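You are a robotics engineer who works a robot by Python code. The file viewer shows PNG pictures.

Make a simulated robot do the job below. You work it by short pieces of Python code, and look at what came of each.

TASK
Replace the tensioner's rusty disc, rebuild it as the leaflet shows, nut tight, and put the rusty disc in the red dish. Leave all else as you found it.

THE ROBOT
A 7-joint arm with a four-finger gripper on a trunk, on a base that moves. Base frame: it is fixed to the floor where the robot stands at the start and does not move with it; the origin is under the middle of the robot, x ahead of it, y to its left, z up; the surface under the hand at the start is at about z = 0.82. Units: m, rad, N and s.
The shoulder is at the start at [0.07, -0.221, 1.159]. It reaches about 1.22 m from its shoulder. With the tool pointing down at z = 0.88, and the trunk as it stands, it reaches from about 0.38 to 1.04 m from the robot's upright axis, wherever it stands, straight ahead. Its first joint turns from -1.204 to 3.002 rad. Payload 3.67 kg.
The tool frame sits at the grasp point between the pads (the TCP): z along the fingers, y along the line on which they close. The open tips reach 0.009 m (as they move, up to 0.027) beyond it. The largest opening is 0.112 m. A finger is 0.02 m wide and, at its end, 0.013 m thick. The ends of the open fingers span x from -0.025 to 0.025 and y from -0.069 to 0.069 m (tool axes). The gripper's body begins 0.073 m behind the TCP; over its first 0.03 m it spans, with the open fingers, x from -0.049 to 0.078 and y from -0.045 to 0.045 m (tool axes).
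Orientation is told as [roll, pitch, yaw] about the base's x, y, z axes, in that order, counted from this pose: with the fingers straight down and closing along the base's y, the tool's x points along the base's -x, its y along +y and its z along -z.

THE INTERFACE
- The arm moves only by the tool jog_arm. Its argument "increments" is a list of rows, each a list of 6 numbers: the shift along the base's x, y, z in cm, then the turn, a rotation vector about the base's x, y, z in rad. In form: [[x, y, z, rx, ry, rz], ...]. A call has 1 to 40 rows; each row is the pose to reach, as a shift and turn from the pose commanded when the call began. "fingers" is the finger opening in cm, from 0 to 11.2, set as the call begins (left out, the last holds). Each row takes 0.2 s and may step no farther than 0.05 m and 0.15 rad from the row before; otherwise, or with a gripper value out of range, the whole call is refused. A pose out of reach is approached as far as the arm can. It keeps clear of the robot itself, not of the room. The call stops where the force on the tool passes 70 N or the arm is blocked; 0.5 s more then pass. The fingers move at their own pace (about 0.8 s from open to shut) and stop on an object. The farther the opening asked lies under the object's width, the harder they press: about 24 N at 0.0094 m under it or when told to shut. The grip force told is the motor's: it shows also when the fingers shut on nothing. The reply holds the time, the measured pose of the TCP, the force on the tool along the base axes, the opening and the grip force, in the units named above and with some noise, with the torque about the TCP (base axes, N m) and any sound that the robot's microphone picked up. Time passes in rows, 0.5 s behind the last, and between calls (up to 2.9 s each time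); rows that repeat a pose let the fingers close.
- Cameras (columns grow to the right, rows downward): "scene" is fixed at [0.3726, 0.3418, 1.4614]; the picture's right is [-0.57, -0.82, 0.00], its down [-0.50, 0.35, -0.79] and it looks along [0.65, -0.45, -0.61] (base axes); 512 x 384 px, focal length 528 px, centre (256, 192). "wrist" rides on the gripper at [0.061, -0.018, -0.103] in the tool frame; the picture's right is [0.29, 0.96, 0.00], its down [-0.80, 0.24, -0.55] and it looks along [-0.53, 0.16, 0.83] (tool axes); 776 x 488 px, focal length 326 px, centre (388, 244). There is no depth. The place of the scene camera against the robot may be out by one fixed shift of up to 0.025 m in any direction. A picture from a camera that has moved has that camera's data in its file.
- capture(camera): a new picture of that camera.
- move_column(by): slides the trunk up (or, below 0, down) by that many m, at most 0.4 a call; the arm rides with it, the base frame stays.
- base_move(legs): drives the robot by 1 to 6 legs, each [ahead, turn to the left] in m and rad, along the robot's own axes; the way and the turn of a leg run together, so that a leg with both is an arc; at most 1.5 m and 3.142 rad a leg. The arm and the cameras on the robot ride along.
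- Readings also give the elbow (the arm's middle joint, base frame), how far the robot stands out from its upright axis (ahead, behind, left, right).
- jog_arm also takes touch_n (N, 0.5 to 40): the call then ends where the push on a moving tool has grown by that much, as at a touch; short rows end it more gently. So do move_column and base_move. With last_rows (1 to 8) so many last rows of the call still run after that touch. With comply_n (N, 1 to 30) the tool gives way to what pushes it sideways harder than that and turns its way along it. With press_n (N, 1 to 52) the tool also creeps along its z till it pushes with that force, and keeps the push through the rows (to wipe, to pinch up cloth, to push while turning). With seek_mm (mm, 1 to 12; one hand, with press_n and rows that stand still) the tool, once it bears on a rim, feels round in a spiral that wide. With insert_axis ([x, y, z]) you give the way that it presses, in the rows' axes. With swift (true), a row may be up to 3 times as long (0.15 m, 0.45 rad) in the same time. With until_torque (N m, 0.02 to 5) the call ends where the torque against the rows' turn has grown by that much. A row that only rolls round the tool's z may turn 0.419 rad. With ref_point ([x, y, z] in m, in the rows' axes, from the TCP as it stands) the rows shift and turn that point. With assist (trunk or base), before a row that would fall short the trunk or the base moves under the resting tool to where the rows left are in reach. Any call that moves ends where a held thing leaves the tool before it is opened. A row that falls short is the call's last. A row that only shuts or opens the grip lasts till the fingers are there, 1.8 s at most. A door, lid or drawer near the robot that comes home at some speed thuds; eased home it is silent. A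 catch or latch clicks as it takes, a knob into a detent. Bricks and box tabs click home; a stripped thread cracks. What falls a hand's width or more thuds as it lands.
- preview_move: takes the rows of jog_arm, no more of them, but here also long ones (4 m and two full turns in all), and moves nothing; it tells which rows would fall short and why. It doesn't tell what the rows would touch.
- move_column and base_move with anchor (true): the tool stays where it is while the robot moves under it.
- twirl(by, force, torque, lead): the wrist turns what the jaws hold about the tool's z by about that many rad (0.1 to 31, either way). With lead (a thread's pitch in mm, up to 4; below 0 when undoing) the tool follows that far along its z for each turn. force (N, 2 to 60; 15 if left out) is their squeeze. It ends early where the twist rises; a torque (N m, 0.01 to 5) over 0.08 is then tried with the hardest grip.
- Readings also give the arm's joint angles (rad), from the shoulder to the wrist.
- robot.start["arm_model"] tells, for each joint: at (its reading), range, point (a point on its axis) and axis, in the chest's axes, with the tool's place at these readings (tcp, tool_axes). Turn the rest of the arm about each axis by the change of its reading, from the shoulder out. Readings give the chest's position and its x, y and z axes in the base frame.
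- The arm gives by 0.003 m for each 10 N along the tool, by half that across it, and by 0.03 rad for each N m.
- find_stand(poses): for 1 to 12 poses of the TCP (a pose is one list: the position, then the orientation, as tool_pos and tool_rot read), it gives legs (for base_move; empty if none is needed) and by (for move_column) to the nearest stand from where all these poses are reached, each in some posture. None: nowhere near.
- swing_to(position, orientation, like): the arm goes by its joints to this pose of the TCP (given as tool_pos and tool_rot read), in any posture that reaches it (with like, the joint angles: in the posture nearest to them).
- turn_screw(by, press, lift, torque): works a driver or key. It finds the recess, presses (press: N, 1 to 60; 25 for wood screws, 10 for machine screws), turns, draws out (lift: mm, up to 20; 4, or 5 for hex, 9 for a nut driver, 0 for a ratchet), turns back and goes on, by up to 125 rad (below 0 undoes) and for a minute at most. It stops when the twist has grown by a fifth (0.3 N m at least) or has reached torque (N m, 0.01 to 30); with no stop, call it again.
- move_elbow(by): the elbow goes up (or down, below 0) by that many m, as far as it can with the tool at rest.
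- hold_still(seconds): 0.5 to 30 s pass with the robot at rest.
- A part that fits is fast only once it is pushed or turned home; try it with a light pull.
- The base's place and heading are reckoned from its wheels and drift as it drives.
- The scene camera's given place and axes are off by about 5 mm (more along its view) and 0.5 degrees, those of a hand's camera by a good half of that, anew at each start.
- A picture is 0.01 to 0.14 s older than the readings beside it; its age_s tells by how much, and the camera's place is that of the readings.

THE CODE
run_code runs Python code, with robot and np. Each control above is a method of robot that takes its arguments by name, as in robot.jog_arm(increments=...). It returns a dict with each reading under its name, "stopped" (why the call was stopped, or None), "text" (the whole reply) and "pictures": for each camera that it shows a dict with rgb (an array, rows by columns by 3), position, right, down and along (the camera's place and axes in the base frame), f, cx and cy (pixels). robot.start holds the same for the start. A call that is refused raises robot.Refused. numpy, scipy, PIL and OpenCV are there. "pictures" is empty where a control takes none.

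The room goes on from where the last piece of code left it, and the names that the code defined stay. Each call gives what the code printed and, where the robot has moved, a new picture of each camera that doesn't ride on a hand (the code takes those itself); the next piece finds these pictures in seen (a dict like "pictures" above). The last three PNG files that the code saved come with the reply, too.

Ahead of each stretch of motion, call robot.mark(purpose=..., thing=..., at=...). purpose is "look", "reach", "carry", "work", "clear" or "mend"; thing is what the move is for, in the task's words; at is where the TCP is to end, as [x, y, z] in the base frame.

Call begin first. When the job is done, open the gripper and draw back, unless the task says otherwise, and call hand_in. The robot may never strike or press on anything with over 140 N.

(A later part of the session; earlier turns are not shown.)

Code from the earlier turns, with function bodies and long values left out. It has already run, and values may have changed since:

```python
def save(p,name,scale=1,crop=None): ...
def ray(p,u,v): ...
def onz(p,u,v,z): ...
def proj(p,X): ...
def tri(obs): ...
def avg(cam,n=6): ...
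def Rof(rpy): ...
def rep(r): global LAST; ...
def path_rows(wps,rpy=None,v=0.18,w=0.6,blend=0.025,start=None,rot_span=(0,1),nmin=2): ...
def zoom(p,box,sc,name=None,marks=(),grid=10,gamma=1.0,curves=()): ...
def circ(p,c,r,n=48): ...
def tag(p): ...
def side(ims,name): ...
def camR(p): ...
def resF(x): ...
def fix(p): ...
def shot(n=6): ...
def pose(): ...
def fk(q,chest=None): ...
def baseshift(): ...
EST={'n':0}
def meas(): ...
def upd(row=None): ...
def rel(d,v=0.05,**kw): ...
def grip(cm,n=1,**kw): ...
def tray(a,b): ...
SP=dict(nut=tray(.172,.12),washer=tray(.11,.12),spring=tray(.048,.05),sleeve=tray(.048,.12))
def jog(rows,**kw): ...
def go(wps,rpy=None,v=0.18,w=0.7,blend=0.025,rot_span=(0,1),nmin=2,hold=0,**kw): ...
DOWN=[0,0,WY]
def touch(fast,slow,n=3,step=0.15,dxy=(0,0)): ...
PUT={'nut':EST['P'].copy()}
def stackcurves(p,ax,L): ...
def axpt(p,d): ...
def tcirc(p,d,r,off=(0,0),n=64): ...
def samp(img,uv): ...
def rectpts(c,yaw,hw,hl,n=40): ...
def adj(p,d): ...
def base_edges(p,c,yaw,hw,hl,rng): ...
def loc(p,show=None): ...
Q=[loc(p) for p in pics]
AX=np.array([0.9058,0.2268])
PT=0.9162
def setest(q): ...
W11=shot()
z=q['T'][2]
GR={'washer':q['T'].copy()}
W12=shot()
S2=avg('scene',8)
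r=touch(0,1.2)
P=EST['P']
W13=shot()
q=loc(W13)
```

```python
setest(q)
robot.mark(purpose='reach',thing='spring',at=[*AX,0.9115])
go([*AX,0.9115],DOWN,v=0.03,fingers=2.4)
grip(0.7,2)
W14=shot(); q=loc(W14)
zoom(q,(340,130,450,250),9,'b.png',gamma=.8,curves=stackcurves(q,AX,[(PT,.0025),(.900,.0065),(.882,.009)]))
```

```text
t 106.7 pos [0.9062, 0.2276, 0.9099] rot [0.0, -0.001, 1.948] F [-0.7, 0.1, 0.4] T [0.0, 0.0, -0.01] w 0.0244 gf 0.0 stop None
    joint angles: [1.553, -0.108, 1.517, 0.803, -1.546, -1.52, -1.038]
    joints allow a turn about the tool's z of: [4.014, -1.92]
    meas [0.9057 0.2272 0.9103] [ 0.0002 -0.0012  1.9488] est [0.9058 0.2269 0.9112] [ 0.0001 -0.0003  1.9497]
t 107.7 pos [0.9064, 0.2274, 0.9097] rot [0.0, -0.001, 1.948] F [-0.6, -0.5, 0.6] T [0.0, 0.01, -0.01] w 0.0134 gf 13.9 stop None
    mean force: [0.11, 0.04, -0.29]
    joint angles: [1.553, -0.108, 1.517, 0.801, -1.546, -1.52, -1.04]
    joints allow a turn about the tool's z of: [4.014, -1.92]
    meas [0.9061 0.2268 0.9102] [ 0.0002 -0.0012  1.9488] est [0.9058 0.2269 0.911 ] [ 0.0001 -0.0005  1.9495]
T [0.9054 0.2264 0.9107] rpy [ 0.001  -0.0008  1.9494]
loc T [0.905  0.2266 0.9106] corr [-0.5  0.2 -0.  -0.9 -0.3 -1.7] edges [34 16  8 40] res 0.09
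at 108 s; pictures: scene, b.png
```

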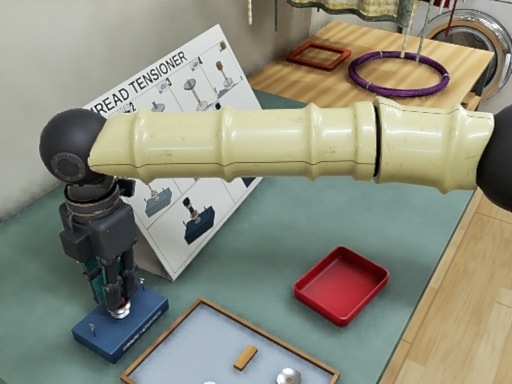

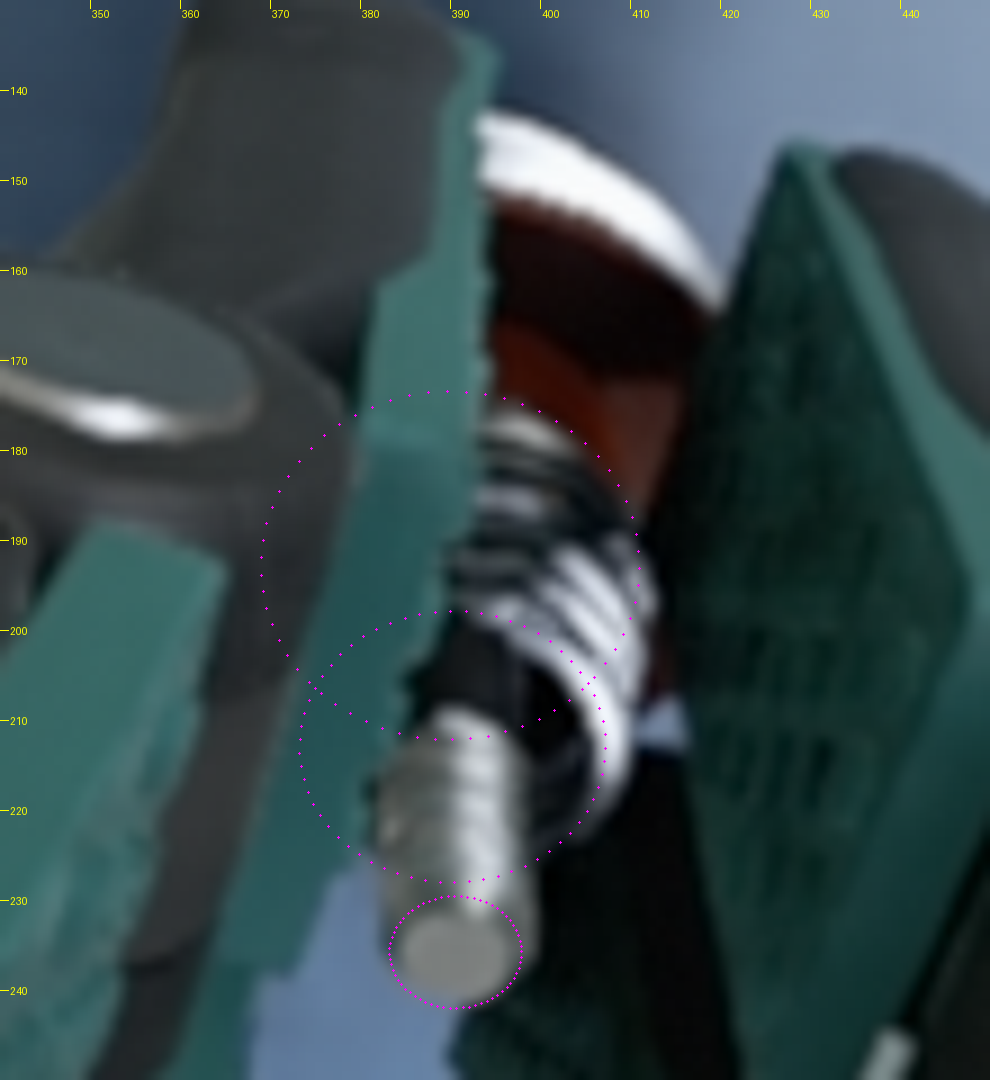

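```python
setest(q); GR['spring']=q['T'].copy()
robot.mark(purpose='carry',thing='spring (aside, into the tray)',at=[*SP['spring'],0.856])
go([[*AX,0.978],[0.875,0.197,0.978],[*SP['spring'],0.92],[*SP['spring'],0.872]],DOWN,v=0.12,blend=0.018)
W15=shot(); save(W15,'a.png',2)
zoom(W15,(340,130,450,250),8,'b.png',gamma=.8,curves=[tcirc(W15,.0286,.0087),tcirc(W15,.0106,.0065)])
S3=avg('scene',8); zoom(S3,(95,270,145,325),16,'c.png',gamma=.8)
```

```text
t 111.0 pos [0.8173, 0.1381, 0.8729] rot [0.0, -0.001, 1.948] F [-0.2, -0.7, -0.6] T [0.05, -0.01, 0.0] w 0.0134 gf 13.6 stop None
    joint angles: [1.518, 0.187, 1.491, 1.33, -1.6, -1.471, -0.803]
    joints allow a turn about the tool's z of: [3.84, -2.094]
    meas [0.8167 0.1375 0.8724] [-0.0002 -0.0007  1.9487] est [0.8166 0.1387 0.8721] [-0.     -0.0002  1.9497]
T [0.816  0.1365 0.8713] rpy [-0.     -0.0009  1.9483]
at 111 s; pictures: scene, a.png, b.png, c.png
```

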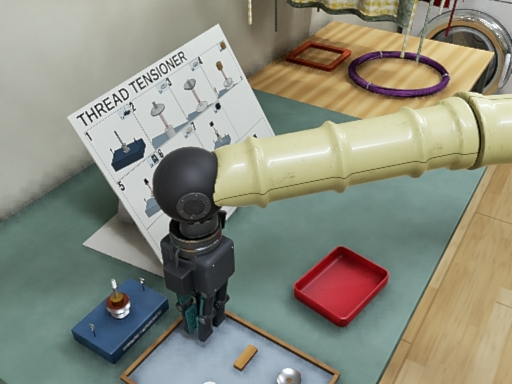

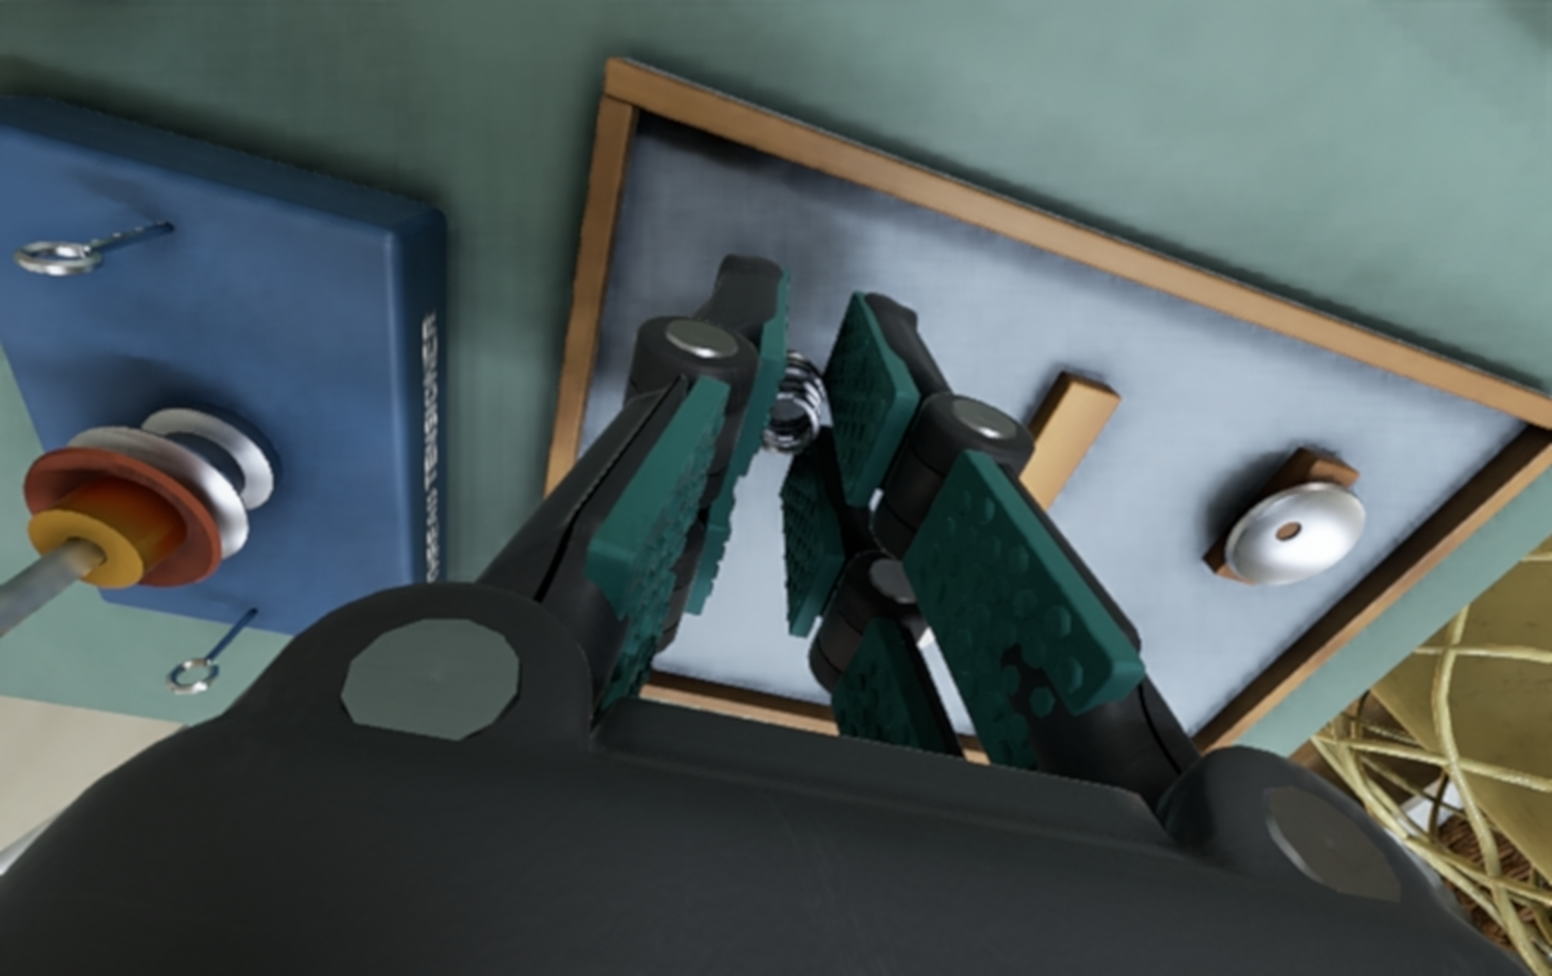

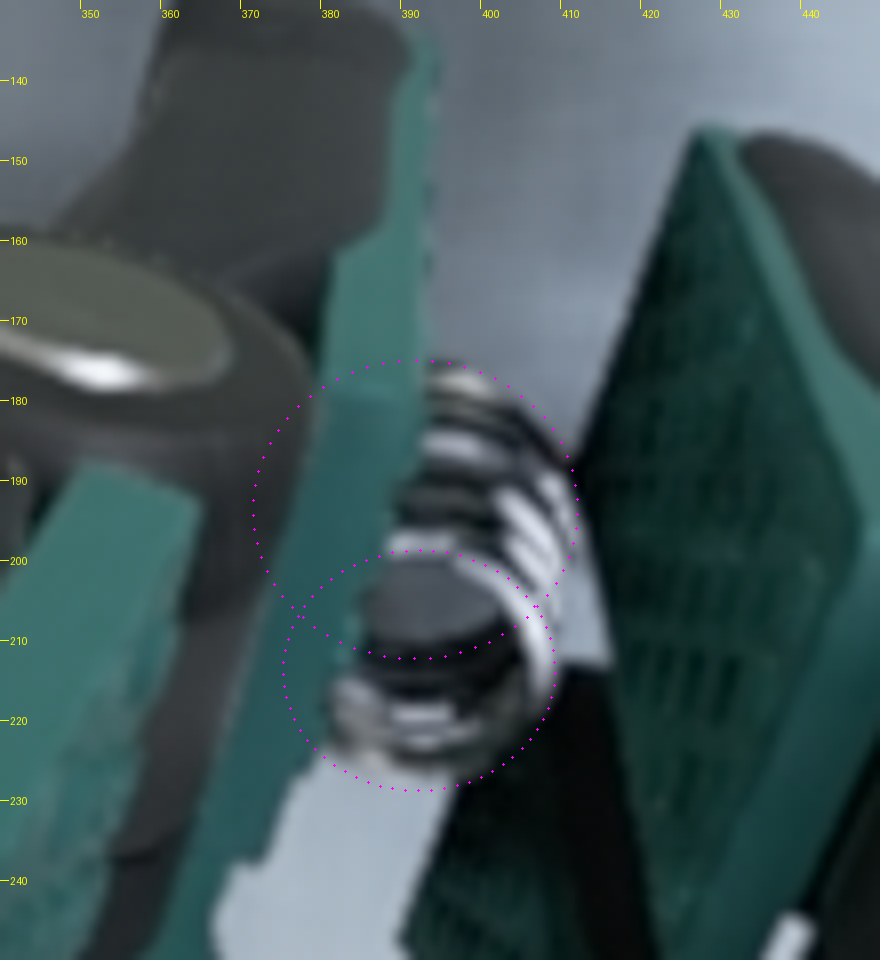

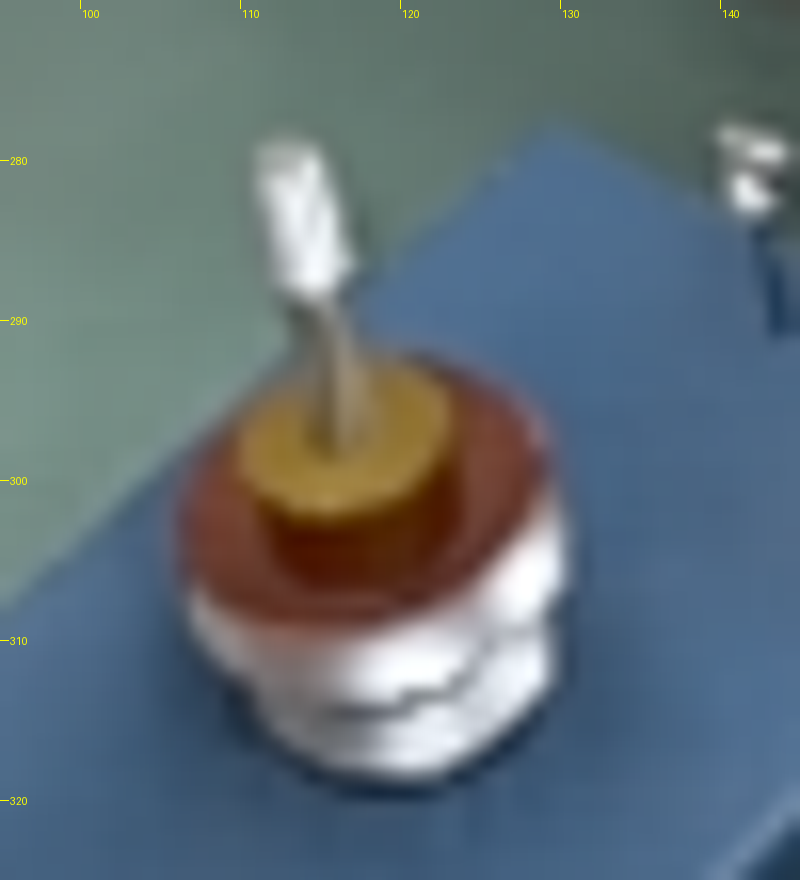

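```python
r=touch(1.0,1.2)
assert r['stopped']
PUT['spring']=EST['P'].copy()
W16=shot()
# side view heights
X,e=tri([(W15,42,275),(Q[7],*proj(Q[7],[*AX,.882]))]);print(X,e)
a=onz(W15,42,275,.882);print(a)
zoom(W15,(0,190,150,320),8,'a.png',gamma=.8,curves=stackcurves(W15,a,[(.882,.009),(.874,.016),(.8625,.016),(.870,.009)]))
save(W16,'b.png',2)
```

```text
t 113.3 pos [0.8178, 0.1381, 0.8544] rot [0.0, -0.001, 1.948] F [0.7, -0.5, 0.9] T [0.0, -0.02, -0.03] w 0.0134 gf 13.5 stop stopped in row 9: the force on the tool changed by as much as was asked; the commanded pose now lies on the row's line, as far along as the tool got
    joint angles: [1.508, 0.182, 1.47, 1.321, -1.604, -1.447, -0.805]
    joints allow a turn about the tool's z of: [3.84, -2.094]
    stopped in row 9: the force on the tool changed by as much as was asked; the commanded pose now lies on the row's line, as far along as the tool got
    meas [0.8172 0.1378 0.8548] [0.0002 0.     1.9487] est [0.8172 0.1378 0.8548] [0.0002 0.     1.9487]
T [0.8166 0.137  0.8546] rpy [0.0013 0.0004 1.9486]
[0.9056 0.2273 0.8792] [array([0.8, 1.5]), array([-0.3, -1.2])]
[0.9043 0.2225 0.882 ]
at 113 s; pictures: scene, a.png, b.png
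```

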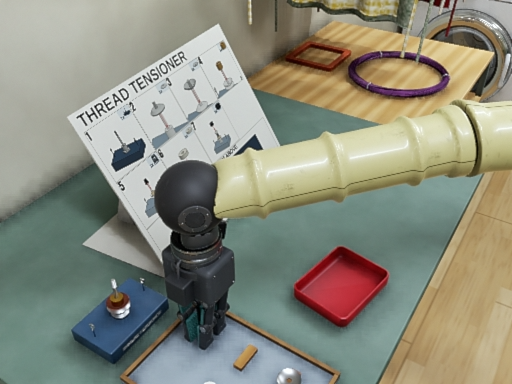

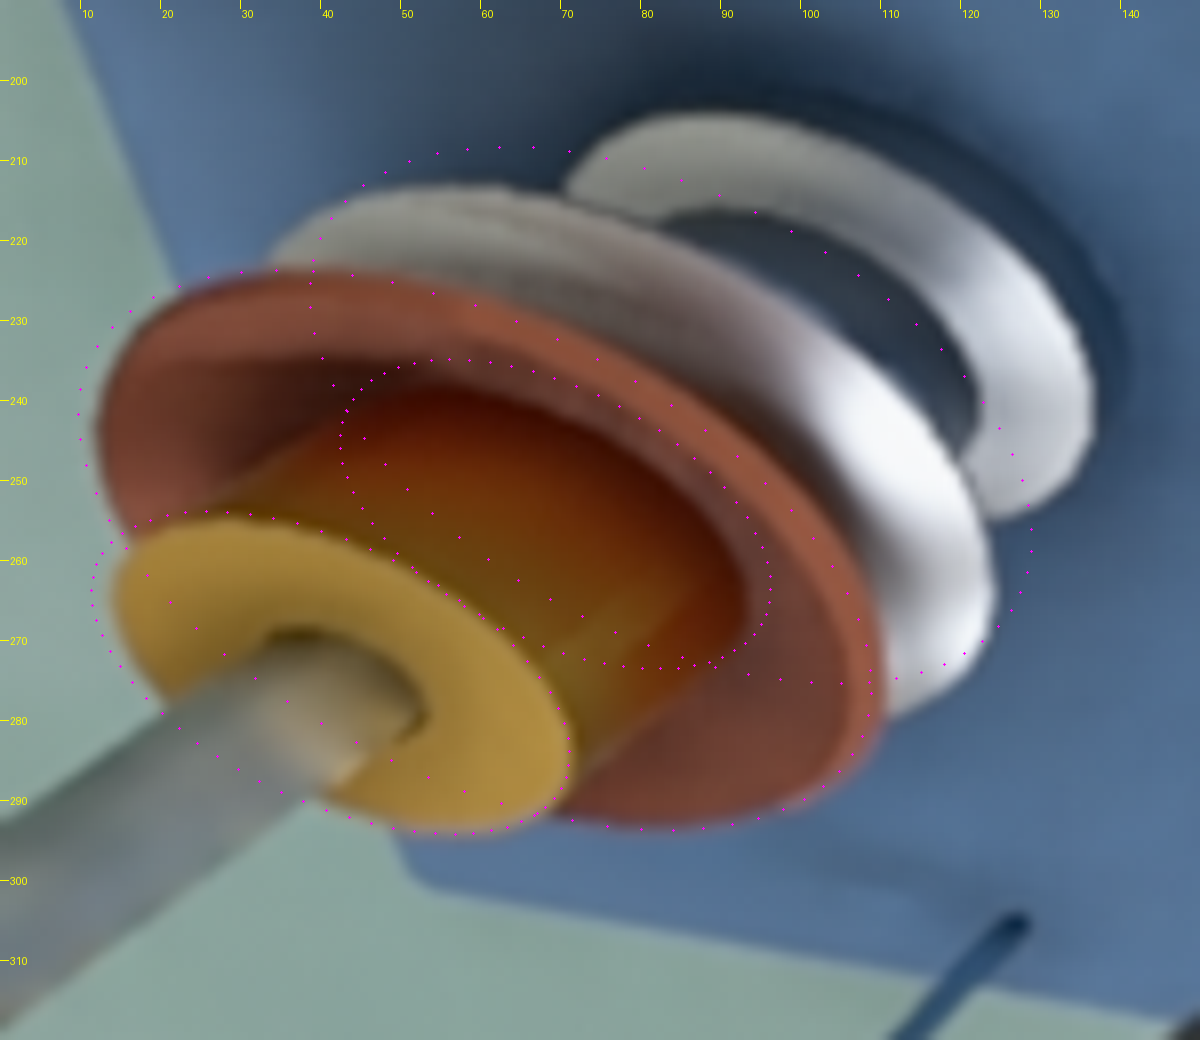

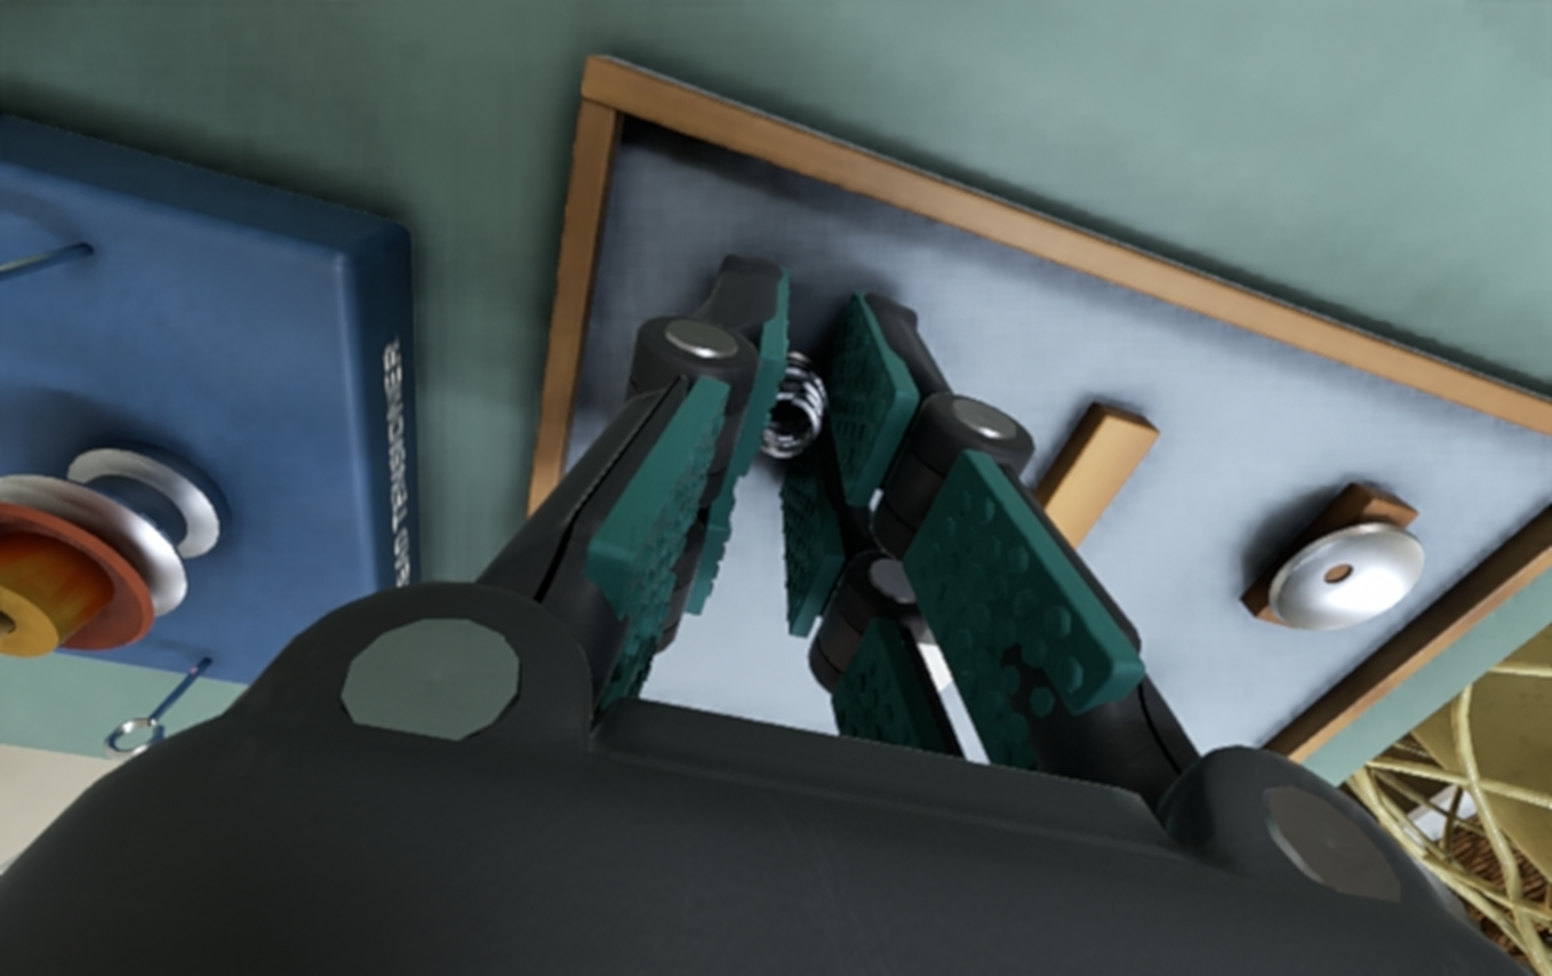

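```python
robot.mark(purpose='clear',thing='spring',at=list(EST['P']))
grip(2.8)
Wsp=shot(3)
robot.mark(purpose='reach',thing='brass sleeve',at=[*AX,0.903])
P=EST['P']
go([[P[0],P[1],0.91],[0.872,0.193,0.965],[*AX,0.965],[*AX,0.906]],DOWN,v=0.15,blend=0.02)
W17=shot(); save(W17,'a.png',2); q=loc(W17)
zoom(q,(340,130,450,250),9,'b.png',gamma=.8,curves=stackcurves(q,AX,[(PT,.0025),(.881,.009),(.874,.016)]))
```

```text
t 113.8 pos [0.818, 0.1379, 0.854] rot [0.0, -0.001, 1.948] F [-0.3, -0.5, 0.6] T [0.03, 0.02, -0.03] w 0.0285 gf 0.2 stop None
    mean force: [0.24, -0.28, 0.48]
    joint angles: [1.508, 0.183, 1.47, 1.321, -1.604, -1.447, -0.806]
    joints allow a turn about the tool's z of: [3.84, -2.094]
    meas [0.8175 0.1374 0.8545] [ 0.0003 -0.0001  1.9486] est [0.8174 0.1376 0.8546] [ 0.0003 -0.      1.9486]
T [0.8168 0.1368 0.8542] rpy [0.0016 0.     1.9485]
t 116.6 pos [0.9053, 0.2262, 0.9076] rot [0.0, -0.001, 1.948] F [-0.2, 0.5, 0.7] T [0.01, -0.01, 0.0] w 0.0285 gf 0.1 stop None
    joint angles: [1.55, -0.106, 1.497, 0.806, -1.536, -1.504, -1.037]
    joints allow a turn about the tool's z of: [4.014, -1.92]
    meas [0.9052 0.2262 0.9076] [-0.0002 -0.0001  1.9484] est [0.9056 0.2266 0.9065] [-0.0001 -0.      1.9495]
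T [0.9046 0.226  0.9071] rpy [0.0001 0.001  1.9484]
loc T [0.9039 0.2265 0.9082] corr [-0.7  0.5  1.  -0.2  0.2 -0.8] edges [21 14 21 39] res 0.08
at 117 s; pictures: scene, a.png, b.png
```

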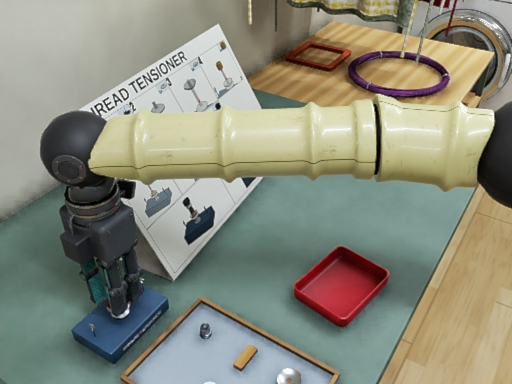

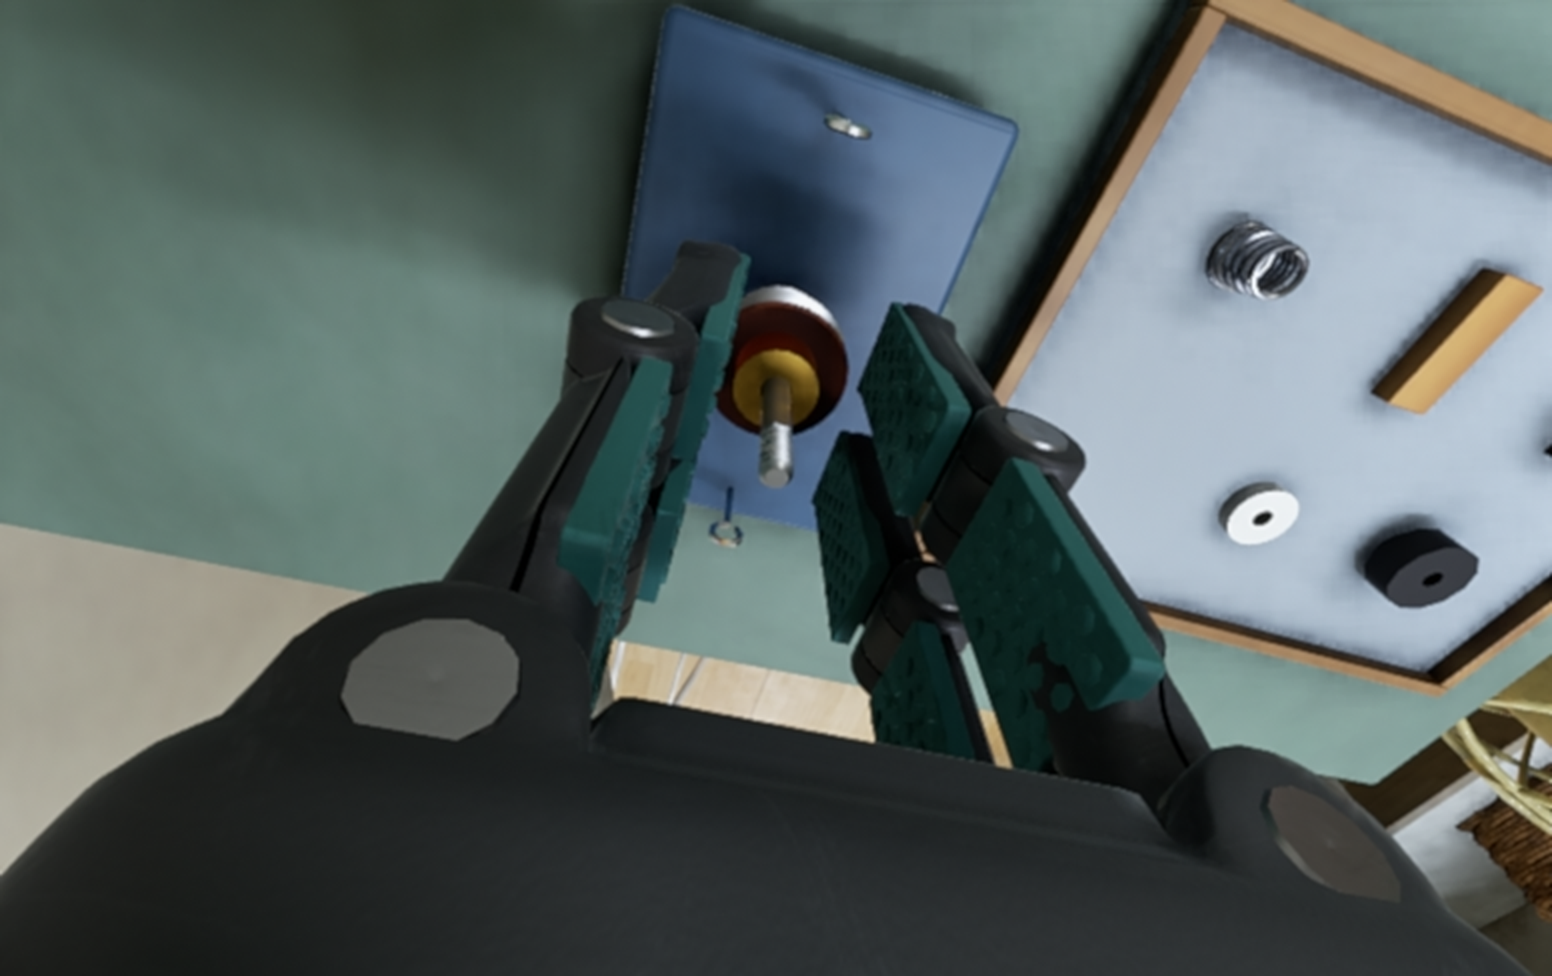

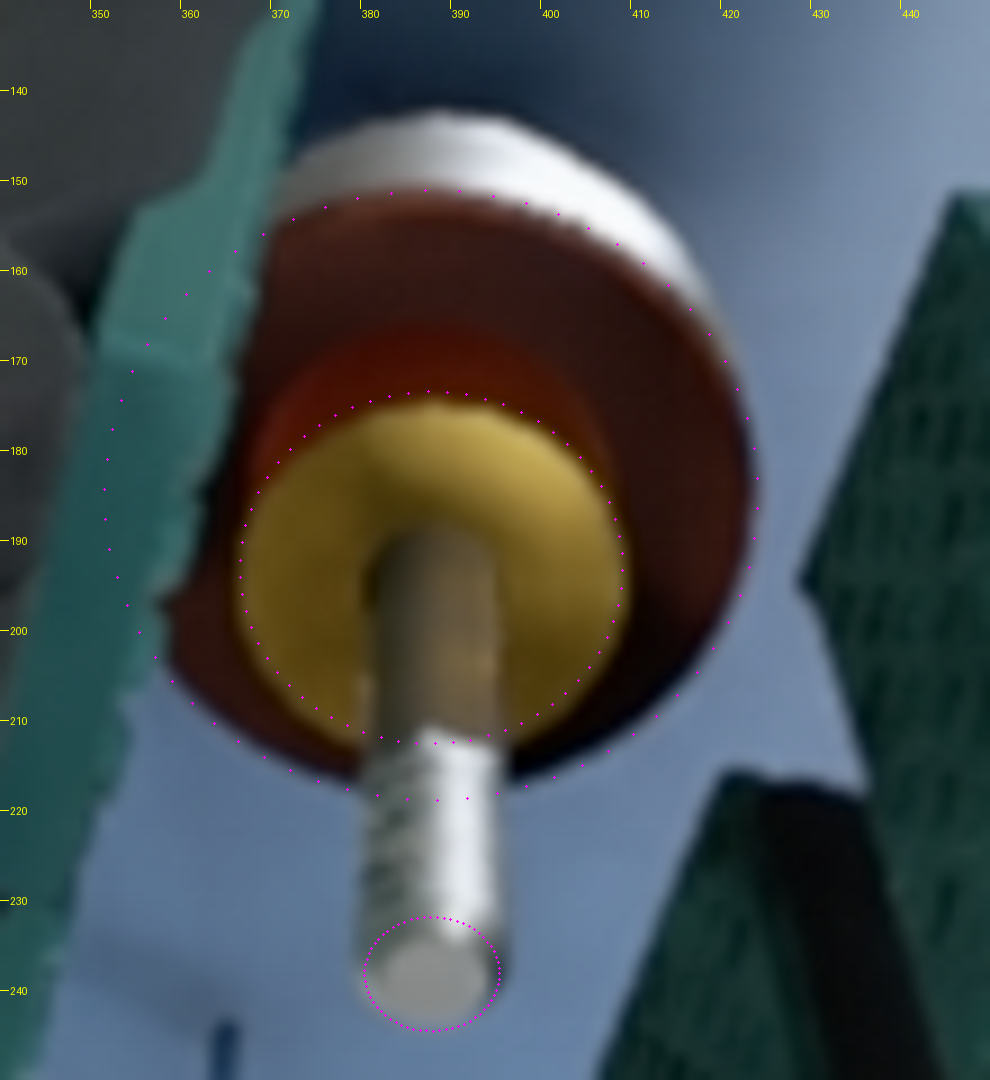

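```python
setest(q)
go([*AX,0.9032],DOWN,v=0.03)
grip(0.75,1)
W18=shot(); q=loc(W18)
zoom(q,(340,130,450,260),8,'b.png',gamma=.8,curves=stackcurves(q,AX,[(PT,.0025),(.882,.009),(.874,.016)]))
```

```text
t 117.5 pos [0.9081, 0.2282, 0.9021] rot [0.0, -0.001, 1.948] F [0.1, 0.1, 0.2] T [-0.02, -0.01, 0.0] w 0.0285 gf 0.1 stop None
    joint angles: [1.545, -0.115, 1.492, 0.787, -1.536, -1.499, -1.047]
    joints allow a turn about the tool's z of: [4.014, -1.92]
    meas [0.9076 0.2275 0.9024] [ 0.0002 -0.0001  1.9483] est [0.9063 0.227  0.903 ] [ 0.     -0.      1.9496]
t 118.0 pos [0.9077, 0.2281, 0.9017] rot [0.0, -0.001, 1.948] F [-1.3, -2.0, 0.5] T [-0.01, 0.04, -0.01] w 0.0139 gf 15.7 stop None
    mean force: [-1.32, -0.24, 0.31]
    joint angles: [1.545, -0.115, 1.492, 0.787, -1.534, -1.499, -1.047]
    joints allow a turn about the tool's z of: [4.014, -1.92]
    meas [0.9072 0.2275 0.9022] [ 0.0008 -0.0008  1.9483] est [0.9065 0.2271 0.9028] [ 0.0002 -0.0002  1.9493]
T [0.9062 0.2269 0.9022] rpy [ 0.0018 -0.0004  1.9481]
loc T [0.9061 0.227  0.9022] corr [-0.1  0.1 -0.  -0.  -0.1 -0.4] edges [23 17  8 40] res 0.08
at 118 s; pictures: scene, b.png
```

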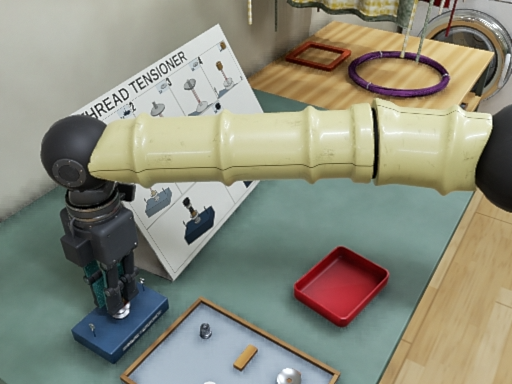

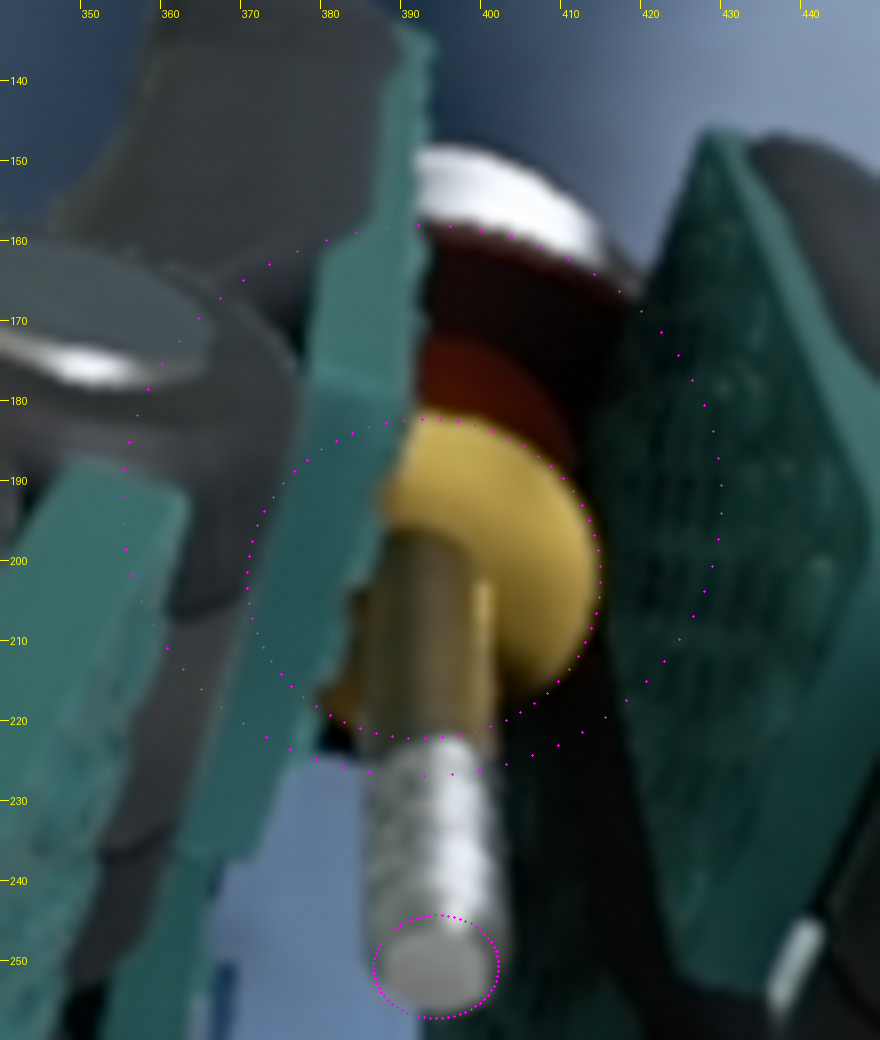

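```python
setest(q); EST['P'][0]+=0.0002; GR['sleeve']=q['T'].copy()
robot.mark(purpose='carry',thing='brass sleeve (aside, into the tray)',at=[*SP['sleeve'],0.860])
go([[*AX,0.978],[0.865,0.219,0.978],[*SP['sleeve'],0.92],[*SP['sleeve'],0.868]],DOWN,v=0.09,blend=0.018)
W19=shot(); save(W19,'a.png',2)
S4=avg('scene',8); side([zoom(W19,(350,150,440,240),9,gamma=.8,curves=[tcirc(W19,.0202,.009),tcirc(W19,.0202,.003)]),zoom(S4,(95,270,145,325),14,gamma=.8)],'b.png')
```

```text
t 122.3 pos [0.7906, 0.2058, 0.8668] rot [0.0, -0.001, 1.948] F [0.1, 0.6, 0.5] T [-0.01, -0.01, 0.0] w 0.0139 gf 14.7 stop None
    joint angles: [1.52, 0.084, 1.466, 1.295, -1.59, -1.452, -0.735]
    joints allow a turn about the tool's z of: [3.665, -2.269]
    meas [0.7908 0.2054 0.867 ] [ 0.0004 -0.0005  1.9491] est [0.7907 0.2044 0.8678] [ 0.0001 -0.0001  1.9498]
T [0.79   0.2051 0.8678] rpy [ 0.0014 -0.0005  1.9492]
at 122 s; pictures: scene, a.png, b.png
```

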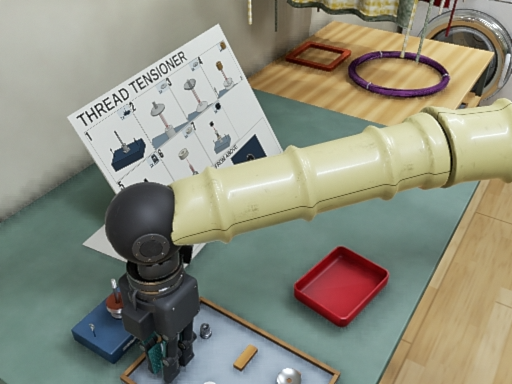

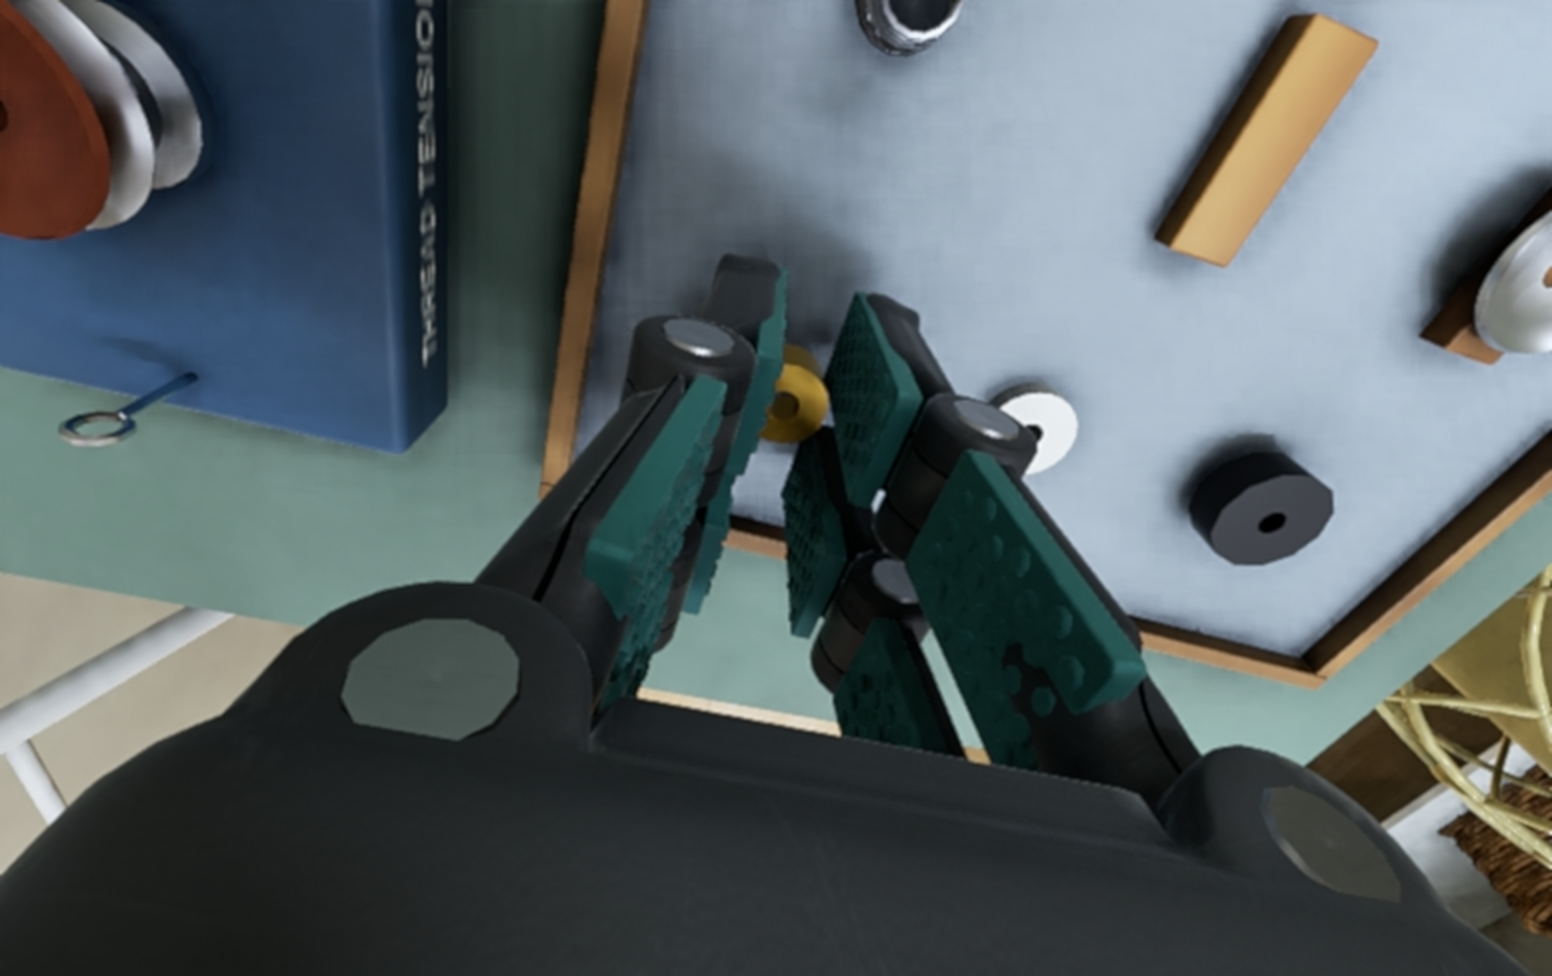

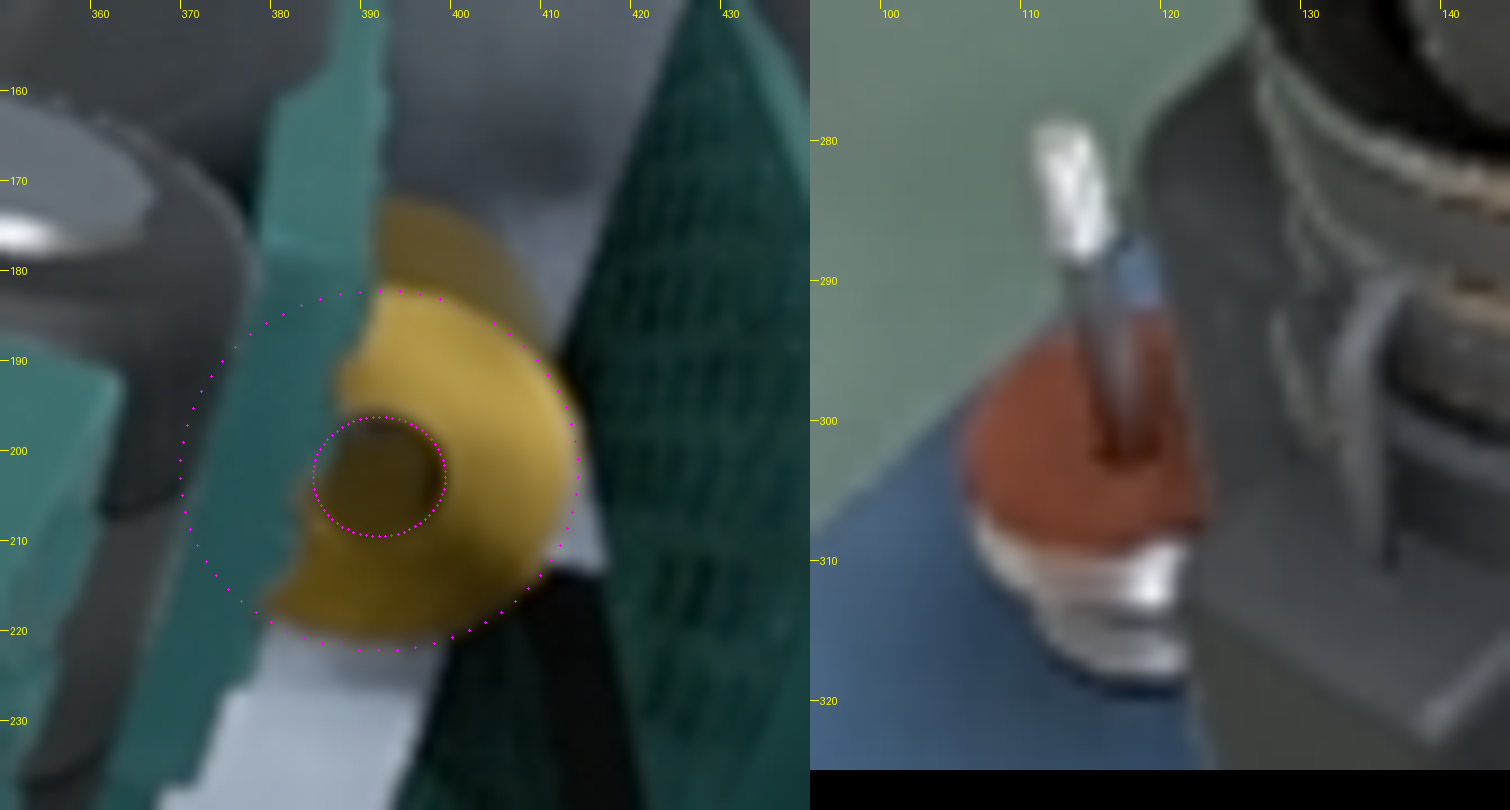

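```python
r=touch(0,1.5)
assert r['stopped']
PUT['sleeve']=EST['P'].copy()
robot.mark(purpose='clear',thing='brass sleeve',at=list(EST['P']))
grip(3.0)
Wsl=shot(3)
robot.mark(purpose='reach',thing='rusty disc',at=[*AX,0.8965])
P=EST['P']
go([[P[0],P[1],0.91],[0.865,0.219,0.965],[*AX,0.965],[*AX,0.903]],DOWN,v=0.15,blend=0.02,fingers=4.2)
W20=shot(); save(W20,'a.png',2); q=loc(W20)
zoom(q,(340,130,450,260),8,'b.png',gamma=.8,curves=stackcurves(q,AX,[(PT,.0025),(.870,.003),(.874,.016),(.864,.016)]))
```

```text
t 124.7 pos [0.7905, 0.206, 0.8567] rot [0.0, -0.002, 1.948] F [0.1, 0.1, 2.2] T [0.01, 0.01, -0.01] w 0.0139 gf 15.9 stop stopped in row 10: the force on the tool changed by as much as was asked; the commanded pose now lies on the row's line, as far along as the tool got
    joint angles: [1.515, 0.082, 1.461, 1.29, -1.593, -1.445, -0.737]
    joints allow a turn about the tool's z of: [3.665, -2.269]
    stopped in row 10: the force on the tool changed by as much as was asked; the commanded pose now lies on the row's line, as far along as the tool got
    meas [0.7908 0.2052 0.8571] [-0.0006 -0.0011  1.9485] est [0.7908 0.2052 0.8571] [-0.0006 -0.0011  1.9485]
t 125.3 pos [0.7907, 0.2059, 0.8563] rot [0.0, -0.002, 1.948] F [0.1, 0.2, -0.2] T [0.01, -0.03, 0.0] w 0.0306 gf 0.1 stop None
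    mean force: [-0.16, 0.04, 0.09]
    joint angles: [1.513, 0.082, 1.461, 1.29, -1.593, -1.445, -0.738]
    joints allow a turn about the tool's z of: [3.665, -2.269]
    meas [0.7908 0.2051 0.8564] [ 0.0002 -0.0014  1.9488] est [0.7908 0.2052 0.8567] [-0.0002 -0.0012  1.9486]
T [0.7913 0.204  0.8566] rpy [-0.0006 -0.0013  1.9478]
t 128.0 pos [0.9075, 0.2265, 0.9025] rot [0.0, -0.002, 1.948] F [-0.8, -0.2, -0.5] T [0.01, 0.01, 0.0] w 0.0424 gf 0.0 stop None
    joint angles: [1.55, -0.115, 1.485, 0.785, -1.525, -1.497, -1.049]
    joints allow a turn about the tool's z of: [4.014, -1.92]
    meas [0.9076 0.2265 0.9029] [ 0.     -0.0017  1.9483] est [0.9064 0.2267 0.903 ] [ 0.     -0.0006  1.9494]
T [0.9075 0.2261 0.9024] rpy [-0.0004 -0.0021  1.9487]
loc T [0.9072 0.2264 0.9038] corr [-0.4  0.3  1.4 -1.7  0.7 -1.3] edges [14 13 32 40] res 0.07
at 128 s; pictures: scene, a.png, b.png
```

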